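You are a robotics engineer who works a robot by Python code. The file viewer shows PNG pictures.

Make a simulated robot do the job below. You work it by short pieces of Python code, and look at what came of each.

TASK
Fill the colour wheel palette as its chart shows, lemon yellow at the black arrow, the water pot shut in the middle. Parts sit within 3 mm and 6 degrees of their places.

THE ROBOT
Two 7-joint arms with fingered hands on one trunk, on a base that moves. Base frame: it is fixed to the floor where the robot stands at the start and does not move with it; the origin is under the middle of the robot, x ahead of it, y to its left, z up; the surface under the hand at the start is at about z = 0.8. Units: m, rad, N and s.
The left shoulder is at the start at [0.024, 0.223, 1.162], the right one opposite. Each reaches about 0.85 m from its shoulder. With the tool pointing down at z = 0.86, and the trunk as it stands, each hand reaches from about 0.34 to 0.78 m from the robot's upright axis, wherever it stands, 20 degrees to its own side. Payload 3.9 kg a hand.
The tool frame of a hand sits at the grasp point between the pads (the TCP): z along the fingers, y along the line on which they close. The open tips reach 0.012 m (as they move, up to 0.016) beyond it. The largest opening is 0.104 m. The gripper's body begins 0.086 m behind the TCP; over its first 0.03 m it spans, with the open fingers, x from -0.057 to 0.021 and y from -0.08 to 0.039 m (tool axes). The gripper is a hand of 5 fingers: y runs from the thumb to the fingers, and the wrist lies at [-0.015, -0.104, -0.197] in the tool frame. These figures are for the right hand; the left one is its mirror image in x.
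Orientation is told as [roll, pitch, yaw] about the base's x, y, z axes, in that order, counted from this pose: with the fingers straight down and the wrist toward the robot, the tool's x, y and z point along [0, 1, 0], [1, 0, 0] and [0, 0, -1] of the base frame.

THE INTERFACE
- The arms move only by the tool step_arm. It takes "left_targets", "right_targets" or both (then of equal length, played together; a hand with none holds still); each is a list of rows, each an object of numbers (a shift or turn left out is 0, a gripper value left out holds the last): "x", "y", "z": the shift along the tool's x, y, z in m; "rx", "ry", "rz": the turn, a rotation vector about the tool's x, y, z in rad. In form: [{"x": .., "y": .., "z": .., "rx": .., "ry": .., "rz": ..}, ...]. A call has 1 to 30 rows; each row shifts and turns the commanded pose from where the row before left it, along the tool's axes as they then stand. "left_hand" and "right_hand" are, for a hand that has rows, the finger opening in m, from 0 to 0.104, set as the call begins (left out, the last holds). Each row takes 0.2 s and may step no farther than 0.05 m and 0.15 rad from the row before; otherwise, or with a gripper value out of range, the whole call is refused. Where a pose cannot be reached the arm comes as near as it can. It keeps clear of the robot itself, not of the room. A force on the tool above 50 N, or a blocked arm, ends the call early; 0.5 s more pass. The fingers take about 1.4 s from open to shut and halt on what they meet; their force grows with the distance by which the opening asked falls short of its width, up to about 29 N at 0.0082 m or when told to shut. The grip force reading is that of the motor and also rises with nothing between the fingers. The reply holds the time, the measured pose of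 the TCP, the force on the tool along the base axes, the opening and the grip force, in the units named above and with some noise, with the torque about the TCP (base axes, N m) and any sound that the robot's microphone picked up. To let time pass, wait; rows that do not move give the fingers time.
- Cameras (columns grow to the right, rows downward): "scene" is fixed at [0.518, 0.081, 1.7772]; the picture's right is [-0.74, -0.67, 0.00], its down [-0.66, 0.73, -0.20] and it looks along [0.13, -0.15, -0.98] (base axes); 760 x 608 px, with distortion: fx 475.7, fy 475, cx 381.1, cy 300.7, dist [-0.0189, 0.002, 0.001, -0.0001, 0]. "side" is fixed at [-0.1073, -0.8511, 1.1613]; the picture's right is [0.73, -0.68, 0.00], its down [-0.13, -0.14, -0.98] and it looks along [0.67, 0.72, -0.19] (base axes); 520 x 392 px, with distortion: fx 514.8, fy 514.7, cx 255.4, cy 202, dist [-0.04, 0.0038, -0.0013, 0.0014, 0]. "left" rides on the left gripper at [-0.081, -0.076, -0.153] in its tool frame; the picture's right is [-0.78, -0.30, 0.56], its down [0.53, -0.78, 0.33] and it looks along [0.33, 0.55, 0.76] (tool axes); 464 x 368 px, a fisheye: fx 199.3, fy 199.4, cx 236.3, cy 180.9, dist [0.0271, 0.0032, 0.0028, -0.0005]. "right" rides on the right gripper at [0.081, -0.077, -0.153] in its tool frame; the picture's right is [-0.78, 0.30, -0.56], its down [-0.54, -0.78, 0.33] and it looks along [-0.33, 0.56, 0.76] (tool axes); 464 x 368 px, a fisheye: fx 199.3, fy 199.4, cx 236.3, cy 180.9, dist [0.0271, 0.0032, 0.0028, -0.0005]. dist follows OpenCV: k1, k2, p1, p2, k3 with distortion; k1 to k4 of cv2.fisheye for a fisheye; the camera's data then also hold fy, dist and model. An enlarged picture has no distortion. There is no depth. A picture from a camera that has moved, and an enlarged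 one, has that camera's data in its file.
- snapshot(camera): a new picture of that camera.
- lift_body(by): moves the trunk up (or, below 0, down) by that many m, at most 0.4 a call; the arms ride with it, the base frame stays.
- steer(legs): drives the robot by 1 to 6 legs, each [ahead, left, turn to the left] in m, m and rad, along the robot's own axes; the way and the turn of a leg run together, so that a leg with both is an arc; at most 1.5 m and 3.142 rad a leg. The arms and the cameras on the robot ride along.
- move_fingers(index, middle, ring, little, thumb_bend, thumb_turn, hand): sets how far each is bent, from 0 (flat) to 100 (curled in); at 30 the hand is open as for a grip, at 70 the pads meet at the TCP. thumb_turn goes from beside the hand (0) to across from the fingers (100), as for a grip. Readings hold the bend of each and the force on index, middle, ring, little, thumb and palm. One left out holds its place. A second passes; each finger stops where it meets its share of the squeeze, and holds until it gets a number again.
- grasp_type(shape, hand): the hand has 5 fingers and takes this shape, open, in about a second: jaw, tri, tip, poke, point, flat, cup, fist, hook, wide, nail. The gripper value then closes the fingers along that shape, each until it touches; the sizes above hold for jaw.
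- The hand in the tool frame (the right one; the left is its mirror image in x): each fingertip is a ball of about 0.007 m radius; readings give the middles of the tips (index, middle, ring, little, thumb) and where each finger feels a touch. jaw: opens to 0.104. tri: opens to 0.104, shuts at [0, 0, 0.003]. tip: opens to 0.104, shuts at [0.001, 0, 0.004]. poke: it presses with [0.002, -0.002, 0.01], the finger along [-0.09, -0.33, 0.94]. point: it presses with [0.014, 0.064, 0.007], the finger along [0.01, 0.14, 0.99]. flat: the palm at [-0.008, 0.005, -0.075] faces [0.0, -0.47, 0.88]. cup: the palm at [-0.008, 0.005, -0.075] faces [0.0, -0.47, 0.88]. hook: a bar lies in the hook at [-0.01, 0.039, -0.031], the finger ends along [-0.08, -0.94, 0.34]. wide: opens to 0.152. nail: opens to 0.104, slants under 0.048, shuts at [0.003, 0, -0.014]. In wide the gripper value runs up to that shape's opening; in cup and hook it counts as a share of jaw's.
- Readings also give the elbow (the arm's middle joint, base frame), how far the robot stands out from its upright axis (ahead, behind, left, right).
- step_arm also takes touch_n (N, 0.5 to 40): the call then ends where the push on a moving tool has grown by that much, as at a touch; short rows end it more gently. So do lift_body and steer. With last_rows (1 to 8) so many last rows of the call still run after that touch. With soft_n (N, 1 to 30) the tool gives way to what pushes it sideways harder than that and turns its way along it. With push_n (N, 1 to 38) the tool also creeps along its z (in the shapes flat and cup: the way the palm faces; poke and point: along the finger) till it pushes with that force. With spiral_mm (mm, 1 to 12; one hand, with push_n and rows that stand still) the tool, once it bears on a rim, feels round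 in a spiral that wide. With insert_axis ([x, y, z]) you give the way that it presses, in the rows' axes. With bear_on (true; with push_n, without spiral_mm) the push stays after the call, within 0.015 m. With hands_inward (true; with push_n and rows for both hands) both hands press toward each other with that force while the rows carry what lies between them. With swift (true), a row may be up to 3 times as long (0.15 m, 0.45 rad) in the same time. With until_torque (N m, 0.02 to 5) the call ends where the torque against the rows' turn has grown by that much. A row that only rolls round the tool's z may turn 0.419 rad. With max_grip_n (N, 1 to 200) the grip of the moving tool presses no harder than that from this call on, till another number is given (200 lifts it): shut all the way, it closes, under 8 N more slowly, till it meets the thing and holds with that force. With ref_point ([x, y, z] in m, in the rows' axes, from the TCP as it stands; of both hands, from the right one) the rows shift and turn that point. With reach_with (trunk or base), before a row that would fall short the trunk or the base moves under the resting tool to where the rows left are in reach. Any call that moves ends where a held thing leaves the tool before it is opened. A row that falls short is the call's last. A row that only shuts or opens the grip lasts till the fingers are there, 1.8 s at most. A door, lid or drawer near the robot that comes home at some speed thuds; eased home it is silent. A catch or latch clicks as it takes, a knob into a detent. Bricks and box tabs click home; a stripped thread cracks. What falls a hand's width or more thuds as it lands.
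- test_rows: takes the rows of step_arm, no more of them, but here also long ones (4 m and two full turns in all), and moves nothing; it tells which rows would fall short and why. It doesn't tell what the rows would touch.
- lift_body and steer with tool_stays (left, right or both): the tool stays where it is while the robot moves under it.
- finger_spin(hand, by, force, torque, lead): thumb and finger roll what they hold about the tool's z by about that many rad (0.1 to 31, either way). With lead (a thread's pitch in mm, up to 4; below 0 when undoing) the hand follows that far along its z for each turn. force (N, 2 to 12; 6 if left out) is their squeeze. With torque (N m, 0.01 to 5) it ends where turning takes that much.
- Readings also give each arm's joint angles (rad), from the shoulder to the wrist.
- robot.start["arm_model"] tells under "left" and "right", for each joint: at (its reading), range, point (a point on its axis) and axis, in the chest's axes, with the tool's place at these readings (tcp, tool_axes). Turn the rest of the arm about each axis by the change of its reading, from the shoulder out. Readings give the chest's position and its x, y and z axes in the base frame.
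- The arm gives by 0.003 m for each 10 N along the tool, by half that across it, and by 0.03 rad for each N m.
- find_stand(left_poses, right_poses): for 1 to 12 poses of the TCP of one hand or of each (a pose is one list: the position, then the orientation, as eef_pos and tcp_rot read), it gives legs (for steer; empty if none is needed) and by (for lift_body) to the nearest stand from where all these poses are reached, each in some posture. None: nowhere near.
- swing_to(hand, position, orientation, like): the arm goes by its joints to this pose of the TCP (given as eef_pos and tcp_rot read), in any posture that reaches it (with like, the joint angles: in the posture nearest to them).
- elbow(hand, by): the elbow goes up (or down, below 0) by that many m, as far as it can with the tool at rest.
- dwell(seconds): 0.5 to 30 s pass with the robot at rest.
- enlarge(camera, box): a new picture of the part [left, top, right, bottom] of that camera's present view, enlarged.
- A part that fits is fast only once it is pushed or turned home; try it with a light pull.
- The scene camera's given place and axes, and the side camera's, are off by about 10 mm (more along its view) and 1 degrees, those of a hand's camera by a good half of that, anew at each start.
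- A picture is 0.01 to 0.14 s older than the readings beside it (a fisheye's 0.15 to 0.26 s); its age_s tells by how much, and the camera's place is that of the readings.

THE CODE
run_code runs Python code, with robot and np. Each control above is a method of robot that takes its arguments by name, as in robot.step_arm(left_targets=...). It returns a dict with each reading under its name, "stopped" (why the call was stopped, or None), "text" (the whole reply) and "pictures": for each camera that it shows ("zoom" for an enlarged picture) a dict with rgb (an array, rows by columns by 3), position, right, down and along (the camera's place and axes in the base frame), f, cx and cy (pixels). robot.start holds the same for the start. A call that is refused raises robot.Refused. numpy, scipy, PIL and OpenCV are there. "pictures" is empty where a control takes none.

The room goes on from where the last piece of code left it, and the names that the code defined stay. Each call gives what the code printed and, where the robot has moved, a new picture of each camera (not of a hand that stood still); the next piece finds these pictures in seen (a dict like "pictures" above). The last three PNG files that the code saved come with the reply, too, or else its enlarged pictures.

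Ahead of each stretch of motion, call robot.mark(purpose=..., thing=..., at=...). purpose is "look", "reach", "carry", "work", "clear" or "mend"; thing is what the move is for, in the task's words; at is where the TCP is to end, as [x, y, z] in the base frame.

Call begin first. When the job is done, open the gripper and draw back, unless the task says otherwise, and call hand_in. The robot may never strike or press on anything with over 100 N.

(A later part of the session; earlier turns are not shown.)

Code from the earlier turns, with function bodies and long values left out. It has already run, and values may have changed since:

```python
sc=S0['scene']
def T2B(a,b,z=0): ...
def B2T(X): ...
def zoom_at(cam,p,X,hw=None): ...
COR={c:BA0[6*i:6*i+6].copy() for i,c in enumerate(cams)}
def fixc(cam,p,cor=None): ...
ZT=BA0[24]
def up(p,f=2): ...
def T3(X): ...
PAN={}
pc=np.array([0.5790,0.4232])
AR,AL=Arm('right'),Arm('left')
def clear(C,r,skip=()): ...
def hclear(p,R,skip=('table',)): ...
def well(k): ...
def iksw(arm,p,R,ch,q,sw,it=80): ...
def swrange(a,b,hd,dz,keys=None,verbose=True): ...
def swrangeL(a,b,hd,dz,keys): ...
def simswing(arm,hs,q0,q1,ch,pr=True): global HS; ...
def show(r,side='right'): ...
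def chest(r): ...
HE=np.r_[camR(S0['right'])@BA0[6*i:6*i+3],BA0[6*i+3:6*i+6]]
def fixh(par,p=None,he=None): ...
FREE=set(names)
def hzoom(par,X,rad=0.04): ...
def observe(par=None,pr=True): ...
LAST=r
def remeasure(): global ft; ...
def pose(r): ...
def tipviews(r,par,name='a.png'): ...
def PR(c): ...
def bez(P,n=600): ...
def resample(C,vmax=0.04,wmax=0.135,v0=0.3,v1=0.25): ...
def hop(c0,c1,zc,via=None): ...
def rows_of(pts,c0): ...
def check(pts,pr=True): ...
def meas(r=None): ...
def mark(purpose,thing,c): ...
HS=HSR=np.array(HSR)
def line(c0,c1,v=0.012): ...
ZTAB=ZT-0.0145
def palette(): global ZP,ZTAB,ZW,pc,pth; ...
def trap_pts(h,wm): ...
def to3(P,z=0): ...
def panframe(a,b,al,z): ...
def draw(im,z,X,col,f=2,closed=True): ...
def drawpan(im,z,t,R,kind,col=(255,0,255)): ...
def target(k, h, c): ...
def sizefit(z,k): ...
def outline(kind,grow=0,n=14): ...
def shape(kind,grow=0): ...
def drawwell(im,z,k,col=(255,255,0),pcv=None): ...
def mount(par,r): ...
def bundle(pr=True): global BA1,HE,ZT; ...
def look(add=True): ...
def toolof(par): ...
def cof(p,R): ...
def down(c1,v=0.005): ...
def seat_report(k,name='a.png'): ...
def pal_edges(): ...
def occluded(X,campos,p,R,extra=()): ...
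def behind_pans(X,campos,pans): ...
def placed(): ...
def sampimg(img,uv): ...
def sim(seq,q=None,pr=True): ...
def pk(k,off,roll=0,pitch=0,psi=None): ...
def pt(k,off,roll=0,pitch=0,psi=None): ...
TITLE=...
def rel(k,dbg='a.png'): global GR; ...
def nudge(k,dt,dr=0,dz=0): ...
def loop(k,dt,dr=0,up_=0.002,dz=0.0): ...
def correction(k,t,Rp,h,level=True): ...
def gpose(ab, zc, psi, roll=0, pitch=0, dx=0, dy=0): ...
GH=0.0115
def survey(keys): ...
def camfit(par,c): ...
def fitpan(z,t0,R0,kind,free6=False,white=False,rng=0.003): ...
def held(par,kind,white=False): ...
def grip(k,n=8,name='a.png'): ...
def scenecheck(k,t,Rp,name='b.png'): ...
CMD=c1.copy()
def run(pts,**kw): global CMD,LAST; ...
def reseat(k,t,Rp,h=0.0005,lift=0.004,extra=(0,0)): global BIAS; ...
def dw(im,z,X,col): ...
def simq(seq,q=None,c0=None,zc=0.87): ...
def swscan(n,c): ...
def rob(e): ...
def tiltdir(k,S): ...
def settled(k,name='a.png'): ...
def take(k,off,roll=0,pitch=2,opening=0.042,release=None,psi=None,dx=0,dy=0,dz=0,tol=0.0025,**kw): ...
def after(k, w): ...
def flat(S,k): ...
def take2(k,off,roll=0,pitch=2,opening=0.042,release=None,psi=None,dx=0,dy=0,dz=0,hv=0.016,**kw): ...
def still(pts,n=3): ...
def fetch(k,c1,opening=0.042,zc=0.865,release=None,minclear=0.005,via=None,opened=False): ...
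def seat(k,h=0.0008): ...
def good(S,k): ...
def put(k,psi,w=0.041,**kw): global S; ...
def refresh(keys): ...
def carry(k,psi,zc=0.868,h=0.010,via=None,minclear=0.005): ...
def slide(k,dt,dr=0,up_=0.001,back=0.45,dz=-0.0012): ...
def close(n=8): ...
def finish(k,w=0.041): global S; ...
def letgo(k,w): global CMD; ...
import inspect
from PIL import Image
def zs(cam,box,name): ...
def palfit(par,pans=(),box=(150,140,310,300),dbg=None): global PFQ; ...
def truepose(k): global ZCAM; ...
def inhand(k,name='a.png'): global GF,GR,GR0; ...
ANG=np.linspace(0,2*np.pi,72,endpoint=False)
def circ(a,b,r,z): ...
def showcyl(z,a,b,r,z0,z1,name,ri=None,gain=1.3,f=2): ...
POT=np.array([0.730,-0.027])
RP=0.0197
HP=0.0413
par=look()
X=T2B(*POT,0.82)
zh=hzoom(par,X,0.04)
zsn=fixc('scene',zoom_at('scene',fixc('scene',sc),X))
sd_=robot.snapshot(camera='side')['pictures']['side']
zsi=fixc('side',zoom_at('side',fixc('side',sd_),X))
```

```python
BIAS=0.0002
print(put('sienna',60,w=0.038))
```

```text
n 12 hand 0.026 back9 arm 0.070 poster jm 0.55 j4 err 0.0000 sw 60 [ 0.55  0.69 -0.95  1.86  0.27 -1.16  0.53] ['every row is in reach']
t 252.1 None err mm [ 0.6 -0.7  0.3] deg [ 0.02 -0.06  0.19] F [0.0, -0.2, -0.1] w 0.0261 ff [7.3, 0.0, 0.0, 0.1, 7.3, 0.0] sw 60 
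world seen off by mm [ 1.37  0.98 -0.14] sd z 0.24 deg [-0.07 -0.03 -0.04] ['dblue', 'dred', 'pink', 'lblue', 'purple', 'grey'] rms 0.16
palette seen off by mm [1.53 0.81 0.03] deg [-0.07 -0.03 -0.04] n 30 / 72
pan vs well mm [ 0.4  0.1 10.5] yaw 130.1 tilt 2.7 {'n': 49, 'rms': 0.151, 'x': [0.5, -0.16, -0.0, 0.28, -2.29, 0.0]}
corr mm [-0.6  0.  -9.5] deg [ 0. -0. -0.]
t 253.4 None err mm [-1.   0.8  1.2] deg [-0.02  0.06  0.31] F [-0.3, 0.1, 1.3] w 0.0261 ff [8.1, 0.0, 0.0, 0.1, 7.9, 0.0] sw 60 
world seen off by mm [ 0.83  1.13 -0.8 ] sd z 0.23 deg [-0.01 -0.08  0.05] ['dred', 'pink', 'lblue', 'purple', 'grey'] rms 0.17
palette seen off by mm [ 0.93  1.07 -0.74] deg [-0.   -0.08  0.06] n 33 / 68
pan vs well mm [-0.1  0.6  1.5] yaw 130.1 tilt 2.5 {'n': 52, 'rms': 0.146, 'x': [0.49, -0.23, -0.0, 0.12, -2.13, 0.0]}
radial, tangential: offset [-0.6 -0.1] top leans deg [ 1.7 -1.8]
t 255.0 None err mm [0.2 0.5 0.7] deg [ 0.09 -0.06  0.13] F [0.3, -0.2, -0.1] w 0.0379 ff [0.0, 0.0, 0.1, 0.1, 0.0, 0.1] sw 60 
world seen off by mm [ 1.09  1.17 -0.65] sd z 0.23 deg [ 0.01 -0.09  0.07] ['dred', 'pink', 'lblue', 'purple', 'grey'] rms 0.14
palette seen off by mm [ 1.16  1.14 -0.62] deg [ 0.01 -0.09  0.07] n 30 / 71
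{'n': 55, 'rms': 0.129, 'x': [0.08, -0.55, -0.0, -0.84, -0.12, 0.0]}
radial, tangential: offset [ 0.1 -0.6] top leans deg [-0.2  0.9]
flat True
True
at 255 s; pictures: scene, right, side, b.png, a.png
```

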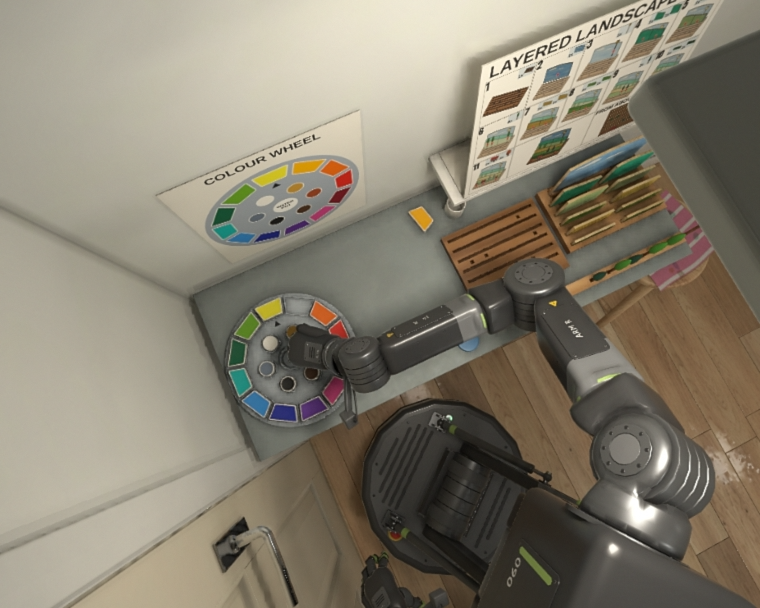

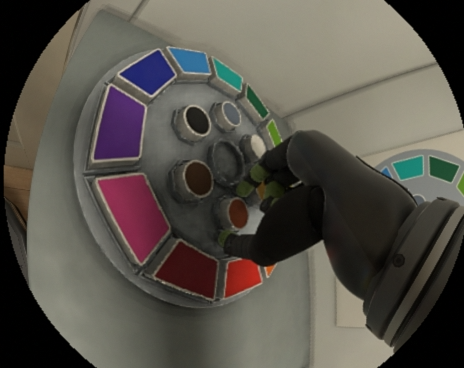

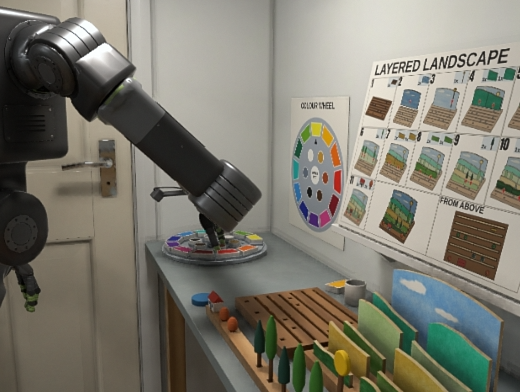

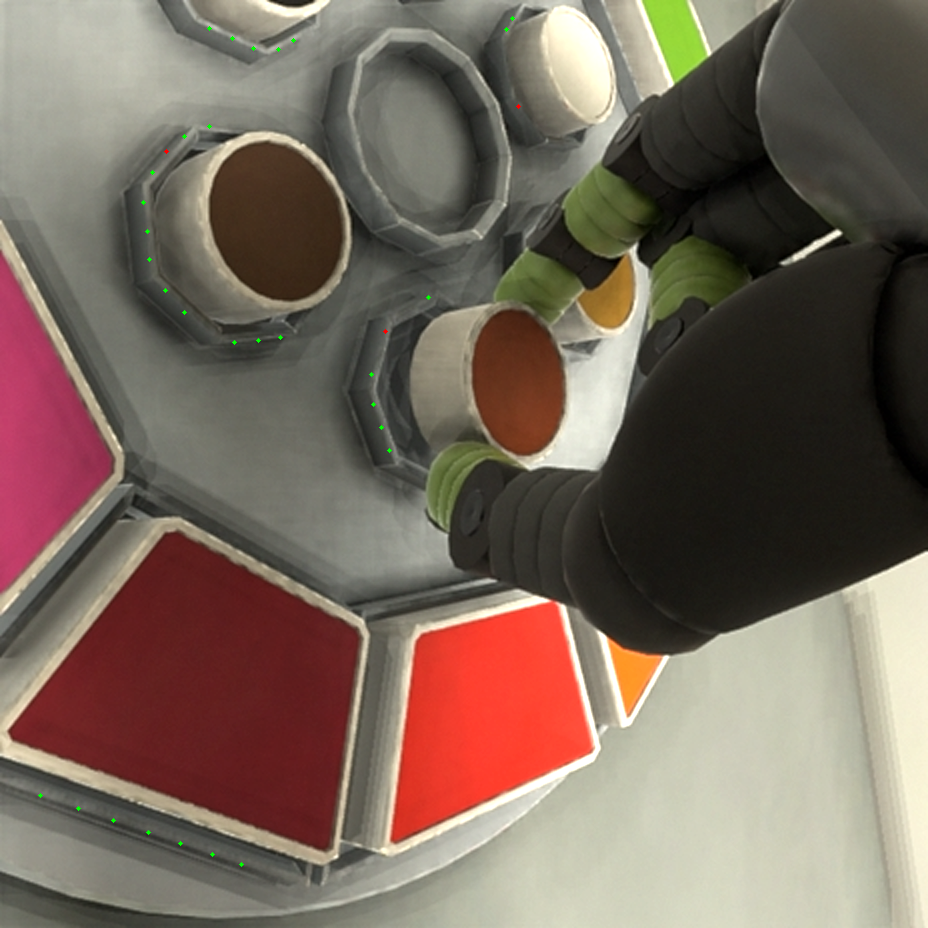

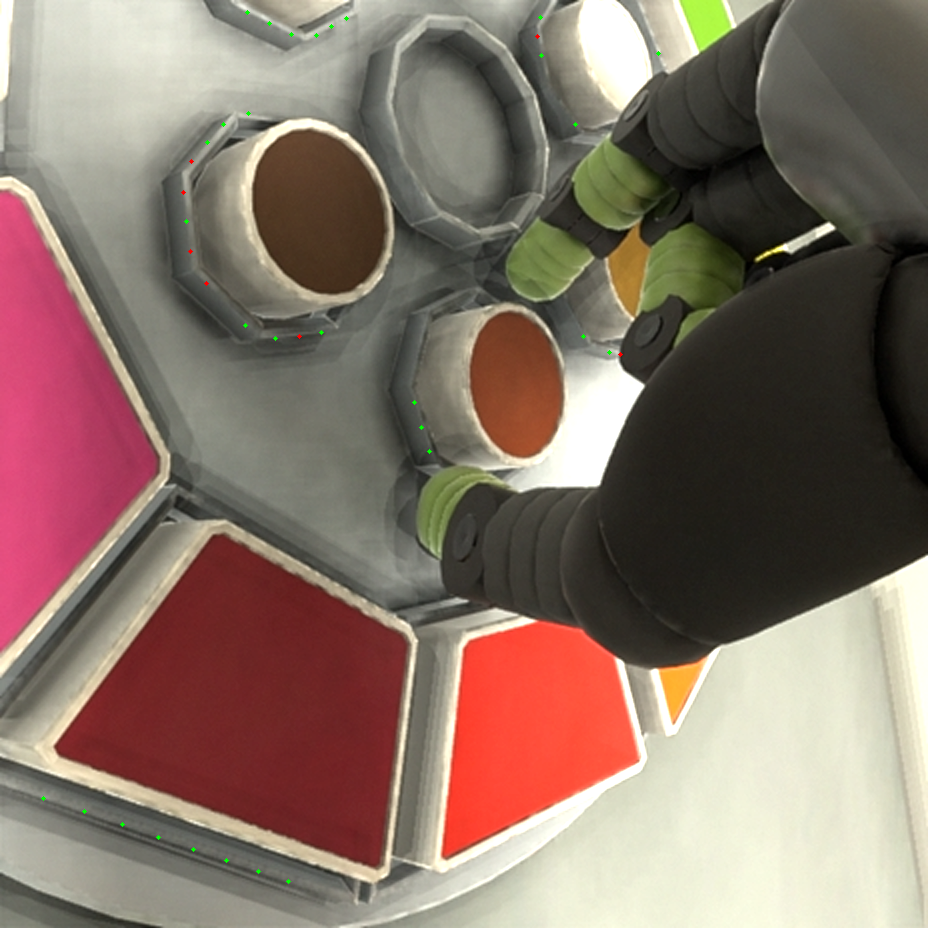

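```python
HS0=HS.copy()
def hs_open(w):
    H=HS0.copy(); d=(w-0.044)/2; H[0:3,1]+=d*np.array([1,0.85,0.55]); H[3:6,1]-=d*np.array([1,0.85,0.5]); return H
HS=hs_open(0.052)
POT=np.array([0.729,-0.027])
for psi in range(-10,111,15):
    s='%4d '%psi
    for roll in range(25,71,5):
        c=gpose(POT,0.830,psi,roll,3); c2=c.copy(); c2[2]+=0.02
        h=min(hclear(*PR(c),skip=()),hclear(*PR(c2),skip=())); s+=' %4.0f%s%-2d'%(h[0]*1e3,h[1][:2],h[2])
    print(s)
ch=chest(LAST)
for psi,roll in[(30,50),(45,45),(45,50),(60,45),(60,50),(60,55),(75,50),(90,50)]:
    swscan('pot',gpose(POT,0.830,psi,roll,3)); swscan('well',gpose(pc,0.842,psi,roll,3))
```

```text
 -10   -27po23  -24po23  -21sh24  -18sh22  -20sh22  -18sh22  -14sh22   -8sh22   -5ta28  -21ta28
   5   -27po23  -25po23  -19sh20  -18sh22  -20sh22  -18sh22  -12sh22   -4sh22   -5ta28  -21ta28
  20   -27po23  -26po23  -19sh20  -20sh20  -20sh22  -18sh22  -10sh22   -3sh22   -5ta28  -21ta28
  35   -27po23  -26po23  -23po23  -19sh20  -20sh22  -18sh22  -12sh22   -5sh22   -5ta28  -21ta28
  50   -27po23  -26po23  -24po23  -18sh22  -20sh22  -18sh22  -14sh22  -11bo28  -27bo28  -31bo28
  65   -27po23  -26po23  -21po23  -18sh22  -20sh22  -18sh22  -13sh22  -11bo28  -27bo28  -31bo28
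  80   -27po23  -26po23  -20po23  -18sh22  -20sh22  -13sh22   -6sh22  -11bo28  -27bo28  -31bo28
  95   -36po24  -26po23  -21po23  -18sh22  -17sh22  -11sh27  -16sh27  -17sh27  -27bo28  -31bo28
 110   -56po27  -41po27  -27po27  -20sh24  -21sh27  -34sh27  -46sh27  -52sh27  -55sh27  -57sh27
           pot [30. 50.  3.] ............. hand -0.008 shelf
          well [30. 50.  3.] ............. hand 0.015 handle
           pot [45. 45.  3.] ............. hand -0.012 shelf
          well [45. 45.  3.] ............. hand 0.055 handle
           pot [45. 50.  3.] ............. hand -0.005 shelf
          well [45. 50.  3.] ............. hand 0.044 handle
           pot [60. 45.  3.] ............. hand -0.008 shelf
          well [60. 45.  3.] ............. hand 0.097 handle
           pot [60. 50.  3.] ............. hand 0.001 shelf
          well [60. 50.  3.] ............. hand 0.088 handle
           pot [60. 55.  3.] ............. hand 0.005 board
          well [60. 55.  3.] ............. hand 0.082 handle
           pot [75. 50.  3.] ............. hand 0.002 shelf
          well [75. 50.  3.] ............. hand 0.110 left
           pot [90. 50.  3.] sssssssssss55 hand -0.001 sheets
          well [90. 50.  3.] ............. hand 0.117 left
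at 255 s; pictures: none, as the robot has not moved
```

```python
HS=HS0.copy()
print(np.round(shape('w')*1e3,1)[:20]); print(PAN['yorange'],well('yorange'),TITLE['yorange'])
Y=PAN['yorange']; ps=np.degrees(Y[2])-90
HS=hs_open(0.060)
for roll in(10,15,20,25):
    c=gpose(Y[:2],ZTAB+GH,ps,roll,2); c2=c.copy(); c2[2]+=0.03; print(roll,hclear(*PR(c)),hclear(*PR(c2)))
HS=HS0.copy()
w=well('yorange')
for p1 in(-30,-15,12):
  for ab in[(0.66,0.20),(0.62,0.2)]:
    print(p1,ab)
    simq([('pick',gpose(Y[:2],ZTAB+GH,ps,18,2)),('set',gpose(ab,ZTAB+GH,p1,18,2)),('regrip',gpose(ab,ZTAB+GH,p1+90,0,2)),('well',gpose(w[:2],ZP+GH,-30,0,2))])
```

```text
[[ 14.4  27. ]
 [-14.4  19.3]
 [-14.4 -19.3]
 [ 14.4 -27. ]]
[0.7394 0.0459 1.7892] [ 0.6738  0.3639 -0.524 ] golden yellow pan
10 (np.float64(-0.012359206400912925), 'shelf', np.int64(24)) (np.float64(-0.0092878770193505), 'shelf', np.int64(23))
15 (np.float64(-0.002093055500639162), 'shelf', np.int64(24)) (np.float64(-0.0015253683170835548), 'shelf', np.int64(22))
20 (np.float64(0.00809928213784277), 'board', np.int64(4)) (np.float64(0.00647227373831232), 'shelf', np.int64(22))
25 (np.float64(0.00865341133887997), 'board', np.int64(4)) (np.float64(0.01459240732787055), 'shelf', np.int64(22))
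-30 (0.66, 0.2)
          pick   13 n 13 hand 0.004 shelf24 arm 0.057 poster jm 0.51 j4 err 0.0000 sw 92 [ 0.2   1.21 -0.66  1.71  0.33 -1.04  1.07]
           set  -30 n 10 hand 0.004 shelf24 arm 0.057 poster jm 0.02 j6 err 0.0081 sw 56 [ 0.57  0.6  -0.79  1.52  0.14 -1.95  1.53]
        regrip   60 n 16 hand 0.076 shelf27 arm 0.066 poster jm 0.02 j6 err 0.0036 sw 95 [ 0.47  1.22 -0.96  1.72  1.05 -0.5   0.17]
          well  -30 n 16 hand 0.073 left28 arm 0.066 poster jm 0.19 j6 err 0.0001 sw 46 [ 0.74  0.31 -0.83  1.27  0.03 -1.77  1.72]
-30 (0.62, 0.2)
          pick   13 n 13 hand 0.004 shelf24 arm 0.057 poster jm 0.51 j4 err 0.0000 sw 92 [ 0.2   1.21 -0.66  1.71  0.33 -1.04  1.07]
           set  -30 n 10 hand 0.004 shelf24 arm 0.057 poster jm 0.02 j6 err 0.0157 sw 74 [ 0.77  0.74 -1.21  1.66  0.47 -1.96  1.87]
        regrip   60 n 16 hand 0.104 shelf27 arm 0.093 poster jm 0.02 j6 err 0.0007 sw 107 [ 0.83  1.31 -1.49  1.86  0.71 -0.4   0.64]
          well  -30 n 16 hand 0.073 left28 arm 0.091 poster jm 0.24 j6 err 0.0001 sw 67 [ 0.93  0.42 -1.21  1.27  0.37 -1.73  1.95]
-15 (0.66, 0.2)
          pick   13 n 13 hand 0.004 shelf24 arm 0.057 poster jm 0.51 j4 err 0.0000 sw 92 [ 0.2   1.21 -0.66  1.71  0.33 -1.04  1.07]
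           set  -15 n 9 hand 0.004 shelf24 arm 0.057 poster jm 0.13 j6 err 0.0000 sw 57 [ 0.49  0.66 -0.77  1.65  0.09 -1.82  1.36]
        regrip   75 n 16 hand 0.055 shelf27 arm 0.043 poster jm 0.14 j6 err 0.0001 sw 93 [ 0.46  1.19 -0.9   1.61  1.52 -0.57 -0.51]
          well  -30 n 18 hand 0.056 poster27 arm 0.043 poster jm 0.19 j6 err 0.0001 sw 45 [ 0.73  0.3  -0.81  1.27  0.02 -1.77  1.71]
-15 (0.62, 0.2)
          pick   13 n 13 hand 0.004 shelf24 arm 0.057 poster jm 0.51 j4 err 0.0000 sw 92 [ 0.2   1.21 -0.66  1.71  0.33 -1.04  1.07]
           set  -15 n 10 hand 0.004 shelf24 arm 0.057 poster jm 0.05 j6 err 0.0000 sw 56 [ 0.44  0.67 -0.8   1.77  0.07 -1.91  1.42]
        regrip   75 n 16 hand 0.079 shelf27 arm 0.068 sheets jm 0.06 j6 err 0.0001 sw 97 [ 0.43  1.26 -0.96  1.77  1.36 -0.48 -0.29]
          well  -30 n 18 hand 0.073 left28 arm 0.072 poster jm 0.19 j6 err 0.0001 sw 44 [ 0.72  0.3  -0.8   1.27  0.   -1.77  1.7 ]
12 (0.66, 0.2)
          pick   13 n 13 hand 0.004 shelf24 arm 0.057 poster jm 0.51 j4 err 0.0000 sw 92 [ 0.2   1.21 -0.66  1.71  0.33 -1.04  1.07]
           set   12 n 9 hand 0.004 shelf24 arm 0.057 poster jm 0.45 j6 err 0.0000 sw 66 [ 0.4   0.83 -0.79  1.83  0.11 -1.5   1.1 ]
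        regrip  102 n 16 hand 0.045 poster27 arm 0.016 poster jm 0.48 j6 err 0.0001 sw 87 [ 0.57  1.09 -0.88  1.38  1.88 -0.93 -1.24]
          well  -30 n 21 hand 0.047 poster27 arm 0.016 poster jm 0.20 j6 err 0.0001 sw 48 [ 0.76  0.33 -0.88  1.27  0.08 -1.77  1.75]
12 (0.62, 0.2)
          pick   13 n 13 hand 0.004 shelf24 arm 0.057 poster jm 0.51 j4 err 0.0000 sw 92 [ 0.2   1.21 -0.66  1.71  0.33 -1.04  1.07]
           set   12 n 10 hand 0.004 shelf24 arm 0.057 poster jm 0.37 j6 err 0.0000 sw 65 [ 0.35  0.83 -0.82  1.94  0.07 -1.59  1.16]
        regrip  102 n 16 hand 0.054 shelf27 arm 0.037 poster jm 0.39 j4 err 0.0001 sw 92 [ 0.52  1.17 -0.94  1.56  1.86 -0.81 -1.15]
          well  -30 n 21 hand 0.055 poster27 arm 0.037 poster jm 0.20 j6 err 0.0001 sw 47 [ 0.75  0.32 -0.86  1.27  0.07 -1.77  1.74]
at 255 s; pictures: none, as the robot has not moved
```

```python
HS=hs_open(0.058); CLOSEW=0.047
print(take('yorange',-90,23,2,0.058,psi=ps,dx=0.001,**after('sienna',0.038)))
```

```text
n 14 hand 0.011 board4 arm 0.065 poster jm 0.52 j4 err 0.0000 sw 89 [ 0.24  1.16 -0.69  1.7   0.26 -1.14  1.03] ['every row is in reach']
t 255.9 None err mm [0.3 0.4 0.5] deg [ 0.14  0.09 -0.04] F [-0.5, -0.2, -0.6] w 0.038 ff [0.1, 0.0, 0.0, 0.0, 0.0, 0.0] sw 61 
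t 259.9 None err mm [-0.2 -0.3 -0.2] deg [ 0.34 -0.21 -0.07] F [0.2, 0.9, 0.7] w 0.0606 ff [0.0, 0.1, 0.1, 0.1, 1.3, 0.1] sw 89 
NOT GRIPPED
False
at 260 s; pictures: scene, right, side
```

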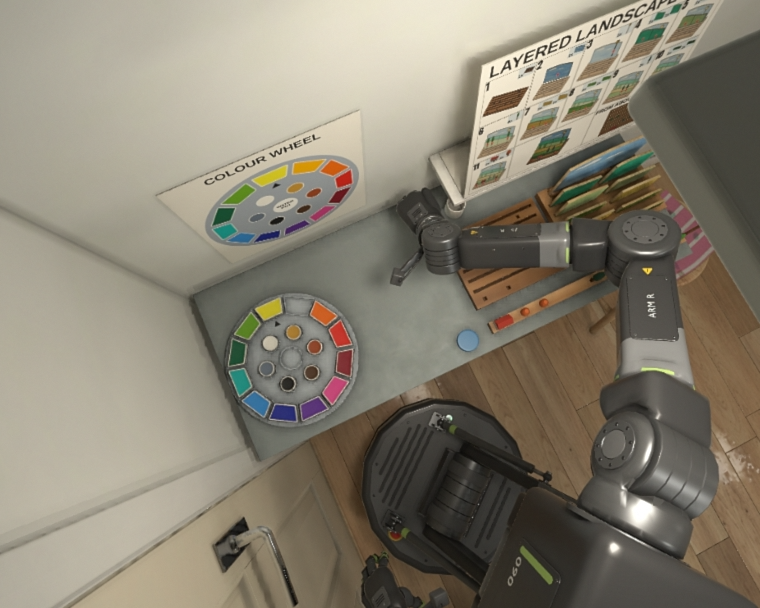

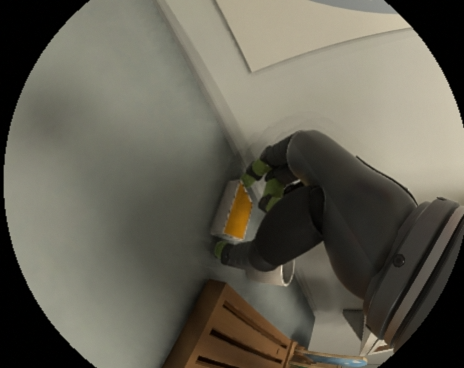

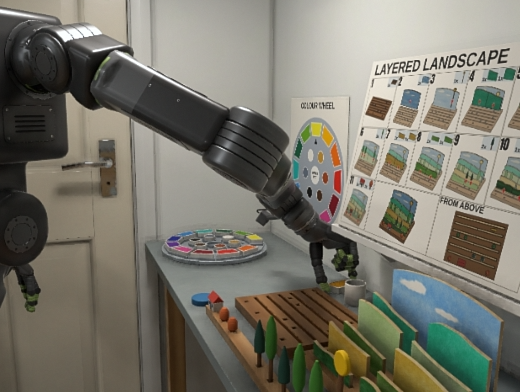

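```python
print(LAST['right_touch'],LAST['right_fingertips'])
p,R=PR(CMD); 
for t in LAST['right_touch']:
    if t is not None and not isinstance(t,str): print(T3(p+R@np.array(t)))
par=look(); e,sd=truepose('yorange')
z=hzoom(par,T2B(*Y[:2],ZT),0.06); im=np.clip(up(z)*1.4,0,255).astype(np.uint8); drawpan(im,z,*panframe(*PAN['yorange'],ZT),'w'); Image.fromarray(im).save('a.png')
sd_=robot.snapshot(camera='side')['pictures']['side']; zsi=fixc('side',zoom_at('side',fixc('side',sd_),T2B(0.73,0.04,0.86),1.5)); Image.fromarray(np.clip(up(zsi)*1.3,0,255).astype(np.uint8)).save('b.png')
survey(['sienna'])
```

```text
[None, None, None, None, [0.0043, -0.0411, 0.0123]] [[-0.0003, 0.0358, 0.0041], [-0.0094, -0.0041, -0.047], [-0.0247, -0.0071, -0.0552], [-0.0354, -0.0077, -0.0622], [0.0003, -0.0375, 0.0039]]
[0.7003 0.0392 0.8001]
world seen off by mm [0. 0. 0.] sd z 1.50 deg [0. 0. 0.] [] rms 0.00
true - commanded mm [ 0.4 -0.6  0.2] deg [ 0.27 -0.12  0.05]
sienna in well: radial, tangential mm [0.18, -0.49] deg 0.0 n 45
at 260 s; pictures: a.png, b.png
```

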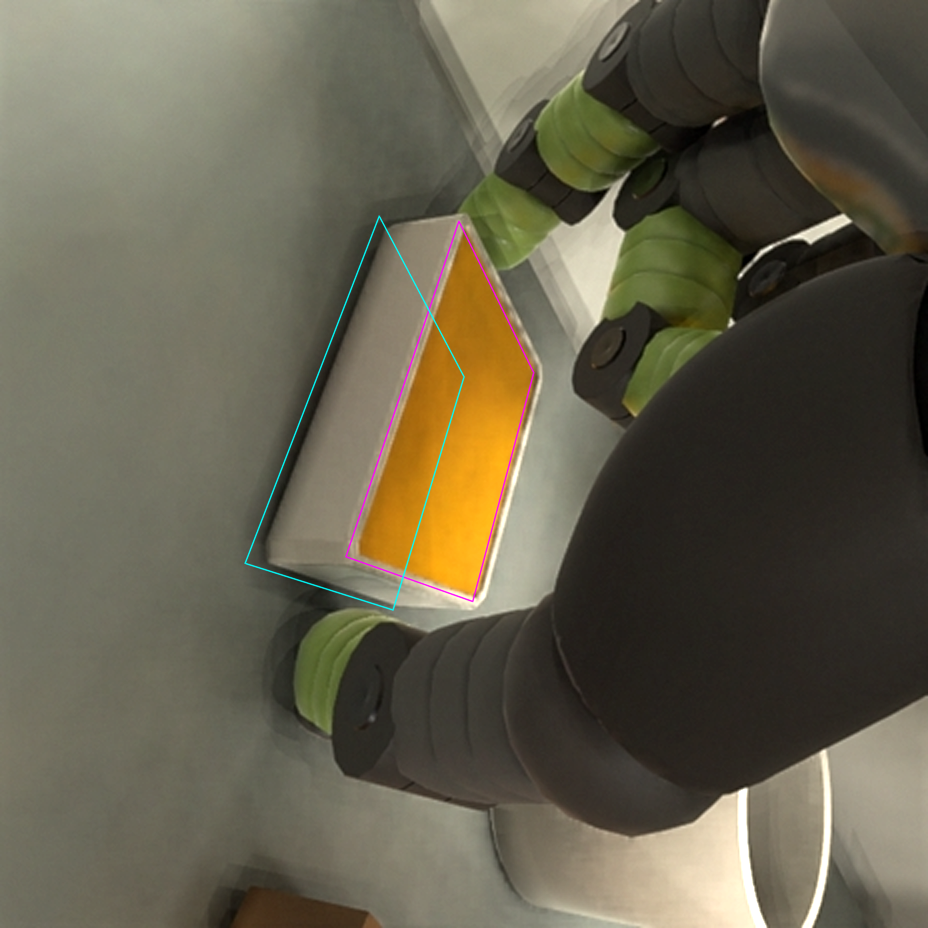

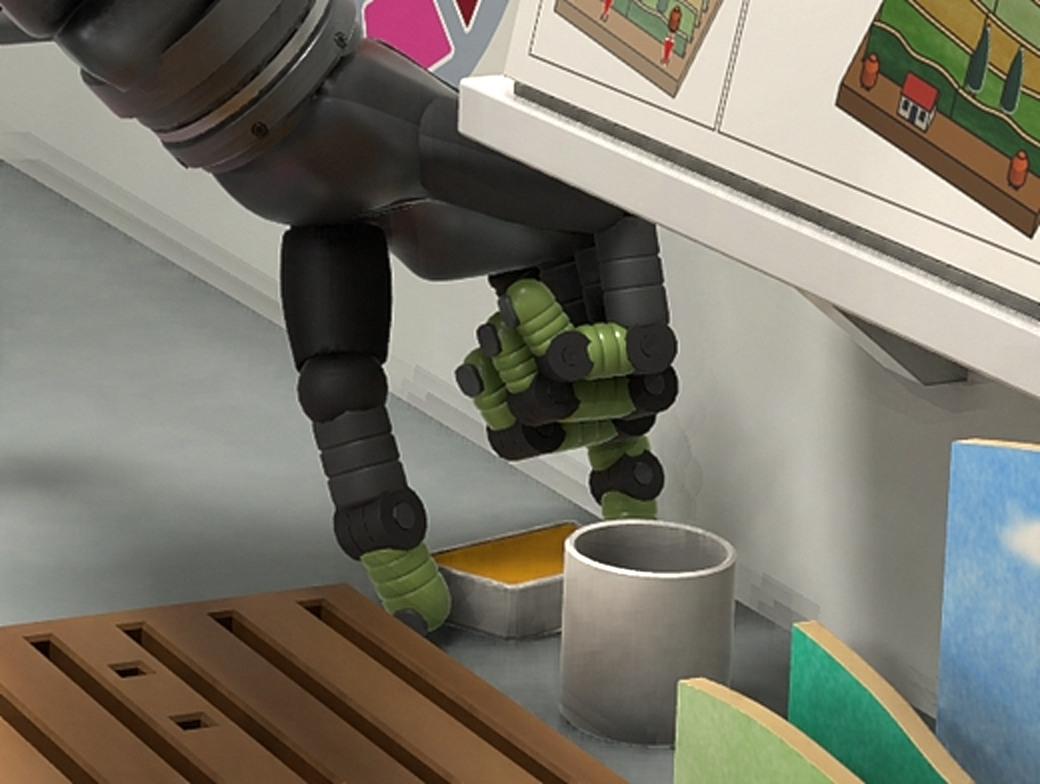

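```python
c=CMD.copy(); c[2]+=0.0013; c[1]-=0.0008
r=run([c,c],right_hand=0.0,max_grip_n=8)
if min(r['right_finger forces'][0],r['right_finger forces'][4])<6.5: r=run([CMD,CMD])
print(r['right_touch']); FREE.discard('yorange'); inhand('yorange')
```

```text
t 260.8 None err mm [ 0.   0.1 -1.2] deg [ 0.32 -0.21 -0.01] F [-0.4, 0.7, -0.2] w 0.0476 ff [1.0, 0.0, 0.0, 0.0, 1.1, 0.0] sw 89 
t 261.8 None err mm [ 2.5  0.4 -0.4] deg [ 0.32 -0.21 -0.01] F [0.7, 0.0, -1.2] w 0.0429 ff [7.5, 0.1, 0.0, 0.1, 7.5, 0.0] sw 89 
[[0.0009, 0.0224, 0.0035], None, None, None, [0.001, -0.0284, 0.0027]]
world seen off by mm [0. 0. 0.] sd z 1.50 deg [0. 0. 0.] [] rms 0.00
z now 0.00 before -1.20
in hand mm [-2.5 -3.6  1.9] {'n': 36, 'rms': 0.207, 'x': [-0.64, 2.29, -0.0, 0.0, -0.0, 0.01]} | tilt fit [-0.12, -0.49, -0.0, 1.15, -0.5, -0.89]
at 262 s; pictures: scene, right, side, a.png
```

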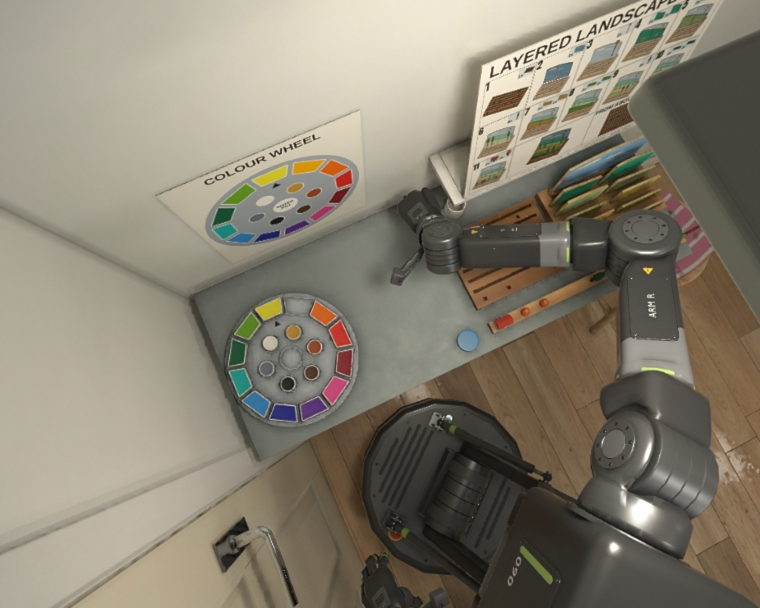

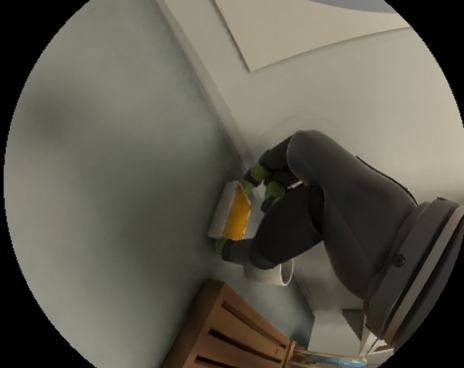

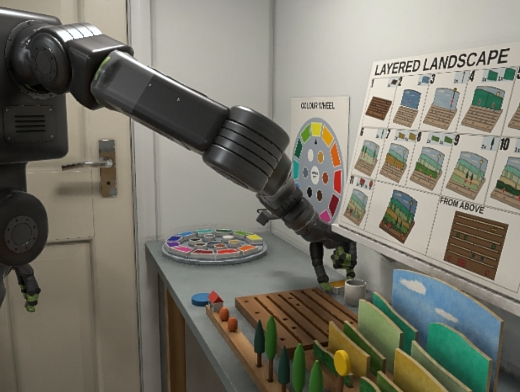

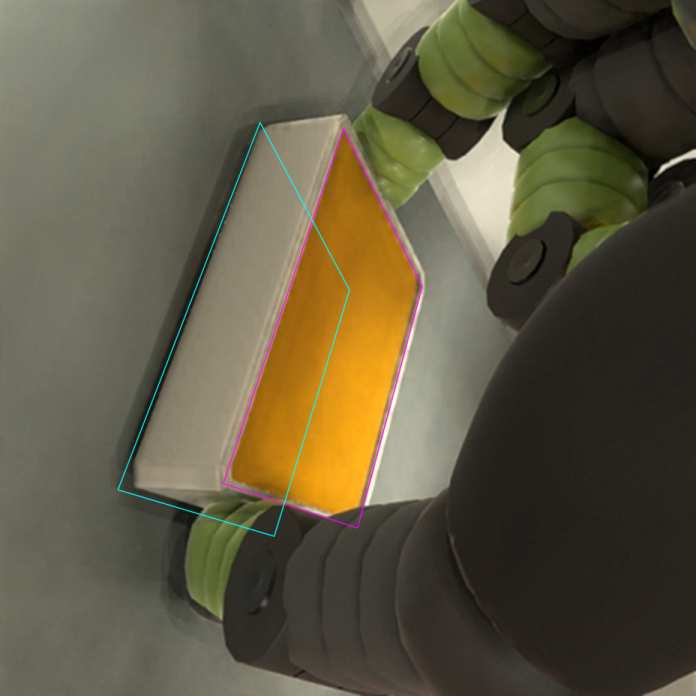

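```python
c0=CMD.copy(); c1=np.array([0.655,0.215,CMD[2]+0.0035,-6,CMD[4],CMD[5]])
u0=c0.copy(); u0[2]+=0.018; u0[1]+=0.005; u1=c1.copy(); u1[2]+=0.022
pts=resample(bez([c0,u0,u0,u1,u1,c1]),v1=0.2); ok=check(pts)
if ok[2] and ok[0]>0.005:
    c2=c1.copy(); c2[2]-=0.0032
    mark('carry',TITLE['yorange'],c2); r=run(list(pts)+[(c1+c2)/2,c2,c2,c2])
    print(r['right_touch'],r.get('right_mean force'))
    par=look(); t,Rp,info,z=held(par,'w'); print(T3(t),info,np.degrees(np.arccos(Rp[2,2])))
    im=np.clip(up(z)*1.3,0,255).astype(np.uint8); drawpan(im,z,t,Rp,'w'); Image.fromarray(im).save('a.png')
```

```text
n 9 hand 0.017 back1 arm 0.067 poster jm 0.17 j6 err 0.0001 sw 56 [ 0.51  0.63 -0.81  1.66  0.03 -1.82  1.2 ] ['every row is in reach']
t 264.5 None err mm [ 0.3  0.8 -0.3] deg [-0.06  0.08 -0.07] F [-0.2, -1.1, -0.2] w 0.0426 ff [7.8, 0.0, 0.0, 0.0, 7.8, 0.0] sw 56 
[[0.0013, 0.0229, 0.0028], None, None, None, [0.0008, -0.0283, 0.0028]] [-0.29, 0.25, -0.34]
[0.6499 0.2121 0.816 ] {'n': 40, 'rms': 0.175, 'x': [0.31, -0.42, -0.0, 0.12, -0.07, -0.21]} 0.3246129513132287
at 265 s; pictures: scene, right, side, a.png
```

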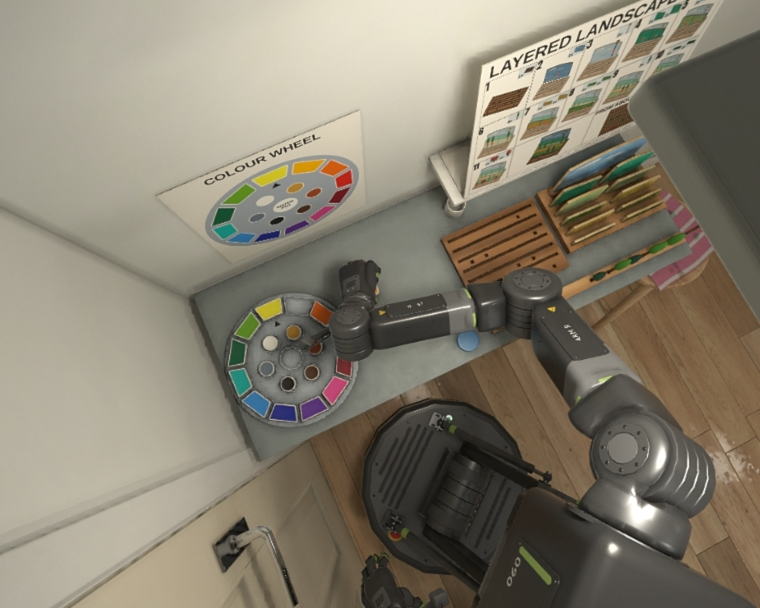

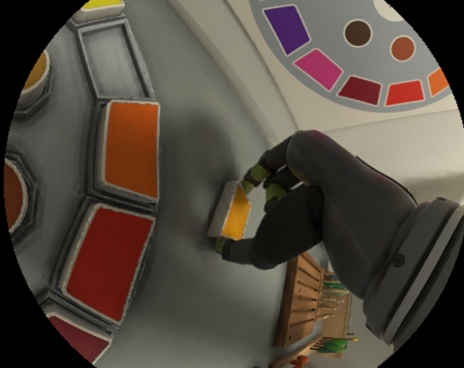

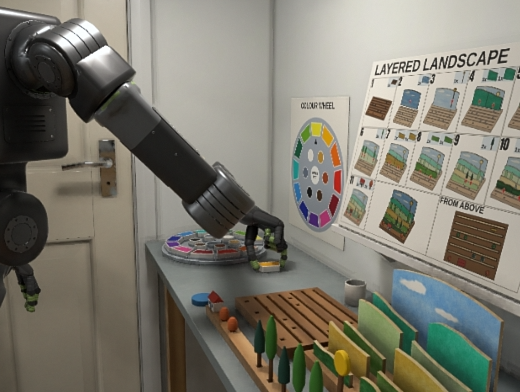

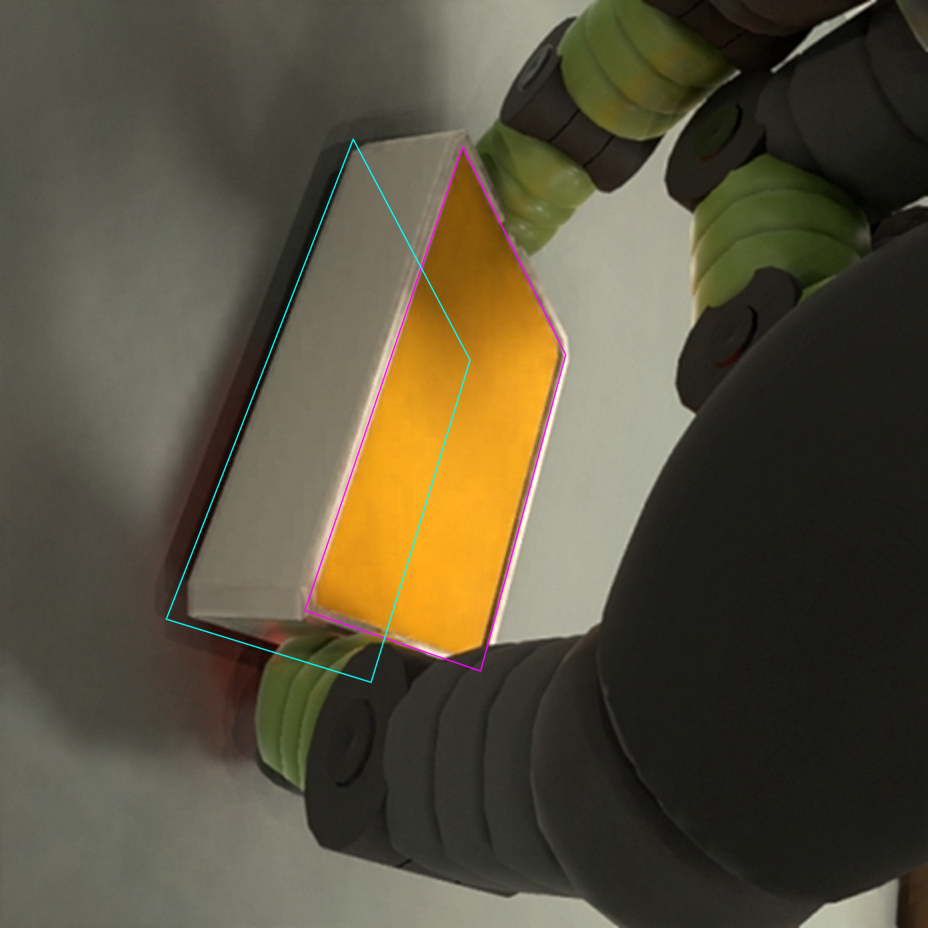

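```python
mark('clear',TITLE['yorange'],CMD); r=run([CMD],right_hand=0.058)
par=look(); x,sd=camfit(par,T2B(0.65,0.212,ZT)); xa=B2T(Rp[:,0]); al=np.arctan2(xa[1],xa[0])
t0,R0=panframe(*T3(t)[:2],al,ZT); t0[2]+=x[2]; z=hzoom(par,t0,0.045); t1,R1,info,U=fitpan(z,t0,R0,'w',False,False,rng=0.004); t1=t1-x[:3]; xa=B2T(R1[:,0])
PAN['yorange']=np.r_[T3(t1)[:2],np.arctan2(xa[1],xa[0])]; print(PAN['yorange'],np.degrees(PAN['yorange'][2]),info)
sd_=robot.snapshot(camera='side')['pictures']['side']; zsi=fixc('side',zoom_at('side',fixc('side',sd_),t1)); im=np.clip(up(zsi)*1.3,0,255).astype(np.uint8); drawpan(im,zsi,*panframe(*PAN['yorange'],ZT),'w'); Image.fromarray(im).save('b.png')
Y=PAN['yorange']; HS=HS0.copy()
simq([('regrip',gpose(Y[:2],ZTAB+GH,np.degrees(Y[2]),0,2)),('well',gpose(w[:2],ZP+GH,-30,0,2))],zc=0.85)
```

```text
t 266.1 None err mm [ 0.3  0.8 -0. ] deg [-0.06  0.08 -0.07] F [-0.1, -0.6, -0.1] w 0.0592 ff [0.0, 0.0, 0.0, 0.0, 0.0, 0.0] sw 56 
world seen off by mm [-0.12  0.59  0.72] sd z 0.41 deg [ 0.01 -0.    0.  ] ['orange', 'red'] rms 0.01
[0.6501 0.2136 1.4474] 82.93257929213122 {'n': 45, 'rms': 0.146, 'x': [2.03, 0.16, -0.0, 0.0, -0.0, -0.48]}
        regrip   83 n 16 hand 0.062 shelf27 arm 0.045 poster jm 0.17 j6 err 0.0001 sw 92 [ 0.53  1.16 -0.96  1.58  1.65 -0.62 -0.71]
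          well  -30 n 18 hand 0.065 poster27 arm 0.045 poster jm 0.22 j6 err 0.0001 sw 45 [ 0.73  0.31 -0.82  1.27  0.03 -1.77  1.71]
at 266 s; pictures: scene, right, side, b.png
```

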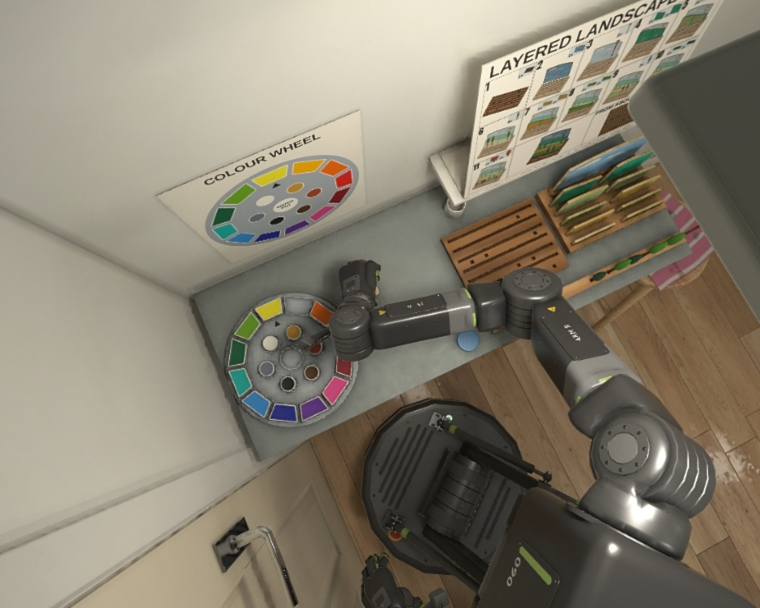

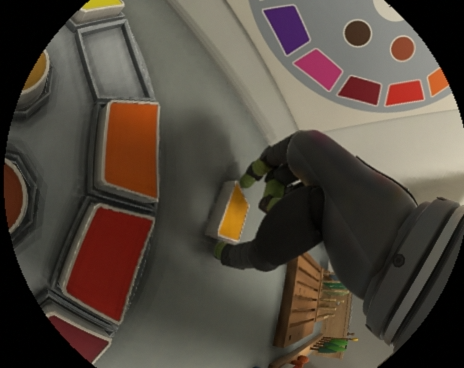

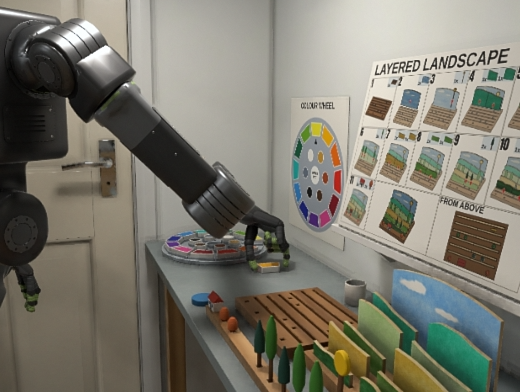

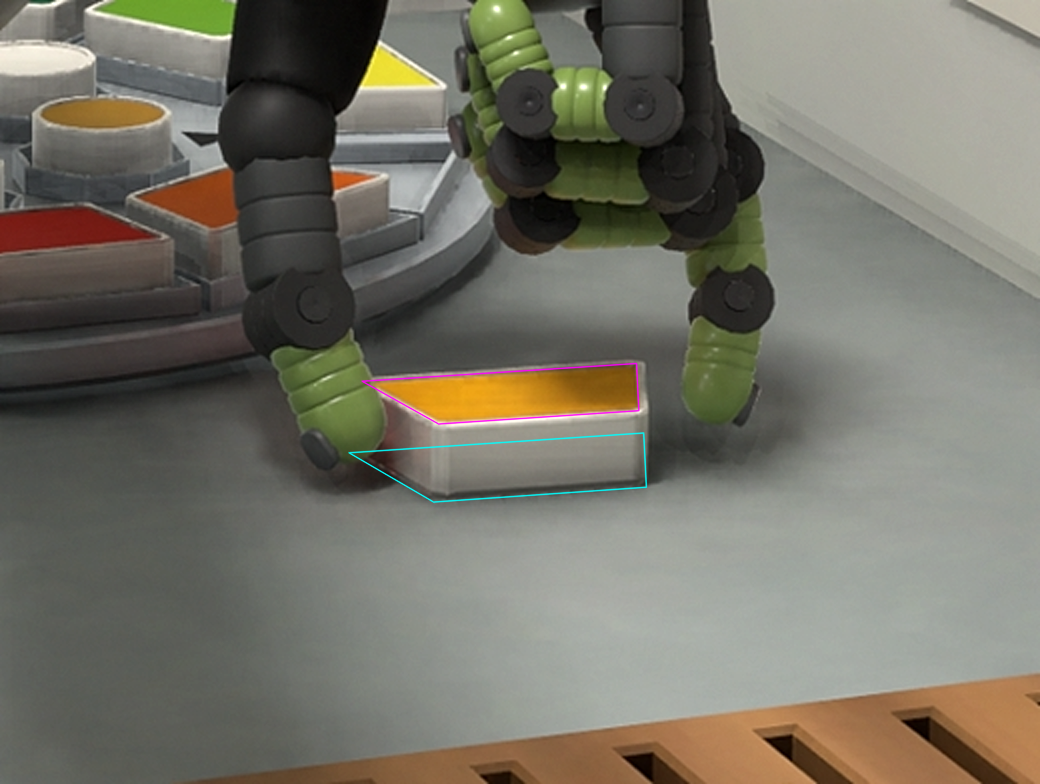

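```python
FREE.add('yorange'); CLOSEW=0.0295
print(take('yorange',0,0,2,0.044,zc=0.845,dz=0.0005,**after('yorange',0.058)))
```

```text
n 16 hand 0.062 shelf27 arm 0.045 poster jm 0.18 j6 err 0.0001 sw 92 [ 0.55  1.16 -0.97  1.58  1.65 -0.62 -0.71] ['every row is in reach']
t 267.0 None err mm [-0.9 -1.1 -0.7] deg [ 0.13 -0.23 -0.15] F [0.5, 0.6, 0.1] w 0.0592 ff [0.0, 0.0, 0.0, 0.0, 0.0, 0.0] sw 58 
t 270.4 None err mm [ 1.2 -0.5  0.4] deg [-0.1  -0.29  0.23] F [-0.8, -0.1, 0.4] w 0.0434 ff [0.1, 0.1, 0.1, 0.0, 0.0, 0.0] sw 91 
world seen off by mm [ 0.1   0.38 -0.42] sd z 0.48 deg [ 0.2  -0.09 -0.02] ['lemon', 'orange', 'red', 'dred', 'pink', 'ochre', 'sienna'] rms 0.12
true - commanded mm [-1.2 -1.2  0.9] deg [-0.04 -0.29  0.19]
t 272.0 None err mm [ 1.2 -0.7  0.3] deg [ 0.12 -0.29  0.23] F [0.3, -0.4, 0.2] w 0.0257 ff [8.2, 0.1, 0.0, 0.1, 8.2, 0.0] sw 91 
touch [-0.0001, 0.0144, 0.0046] [0.0, -0.0179, 0.0034] meanF [0.16, -0.01, 0.04]
world seen off by mm [ 0.08  0.37 -0.29] sd z 0.48 deg [ 0.2  -0.08 -0.03] ['lemon', 'orange', 'red', 'dred', 'pink', 'ochre', 'sienna'] rms 0.12
z now -0.29 before -0.42
in hand mm [-0.7 -2.   1.8] {'n': 37, 'rms': 0.197, 'x': [-2.22, -0.56, -0.0, 0.0, 0.0, 1.16]} | tilt fit [-0.05, 0.02, -0.0, 0.39, 0.44, 0.09]
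True
at 272 s; pictures: scene, right, side, a.png
```

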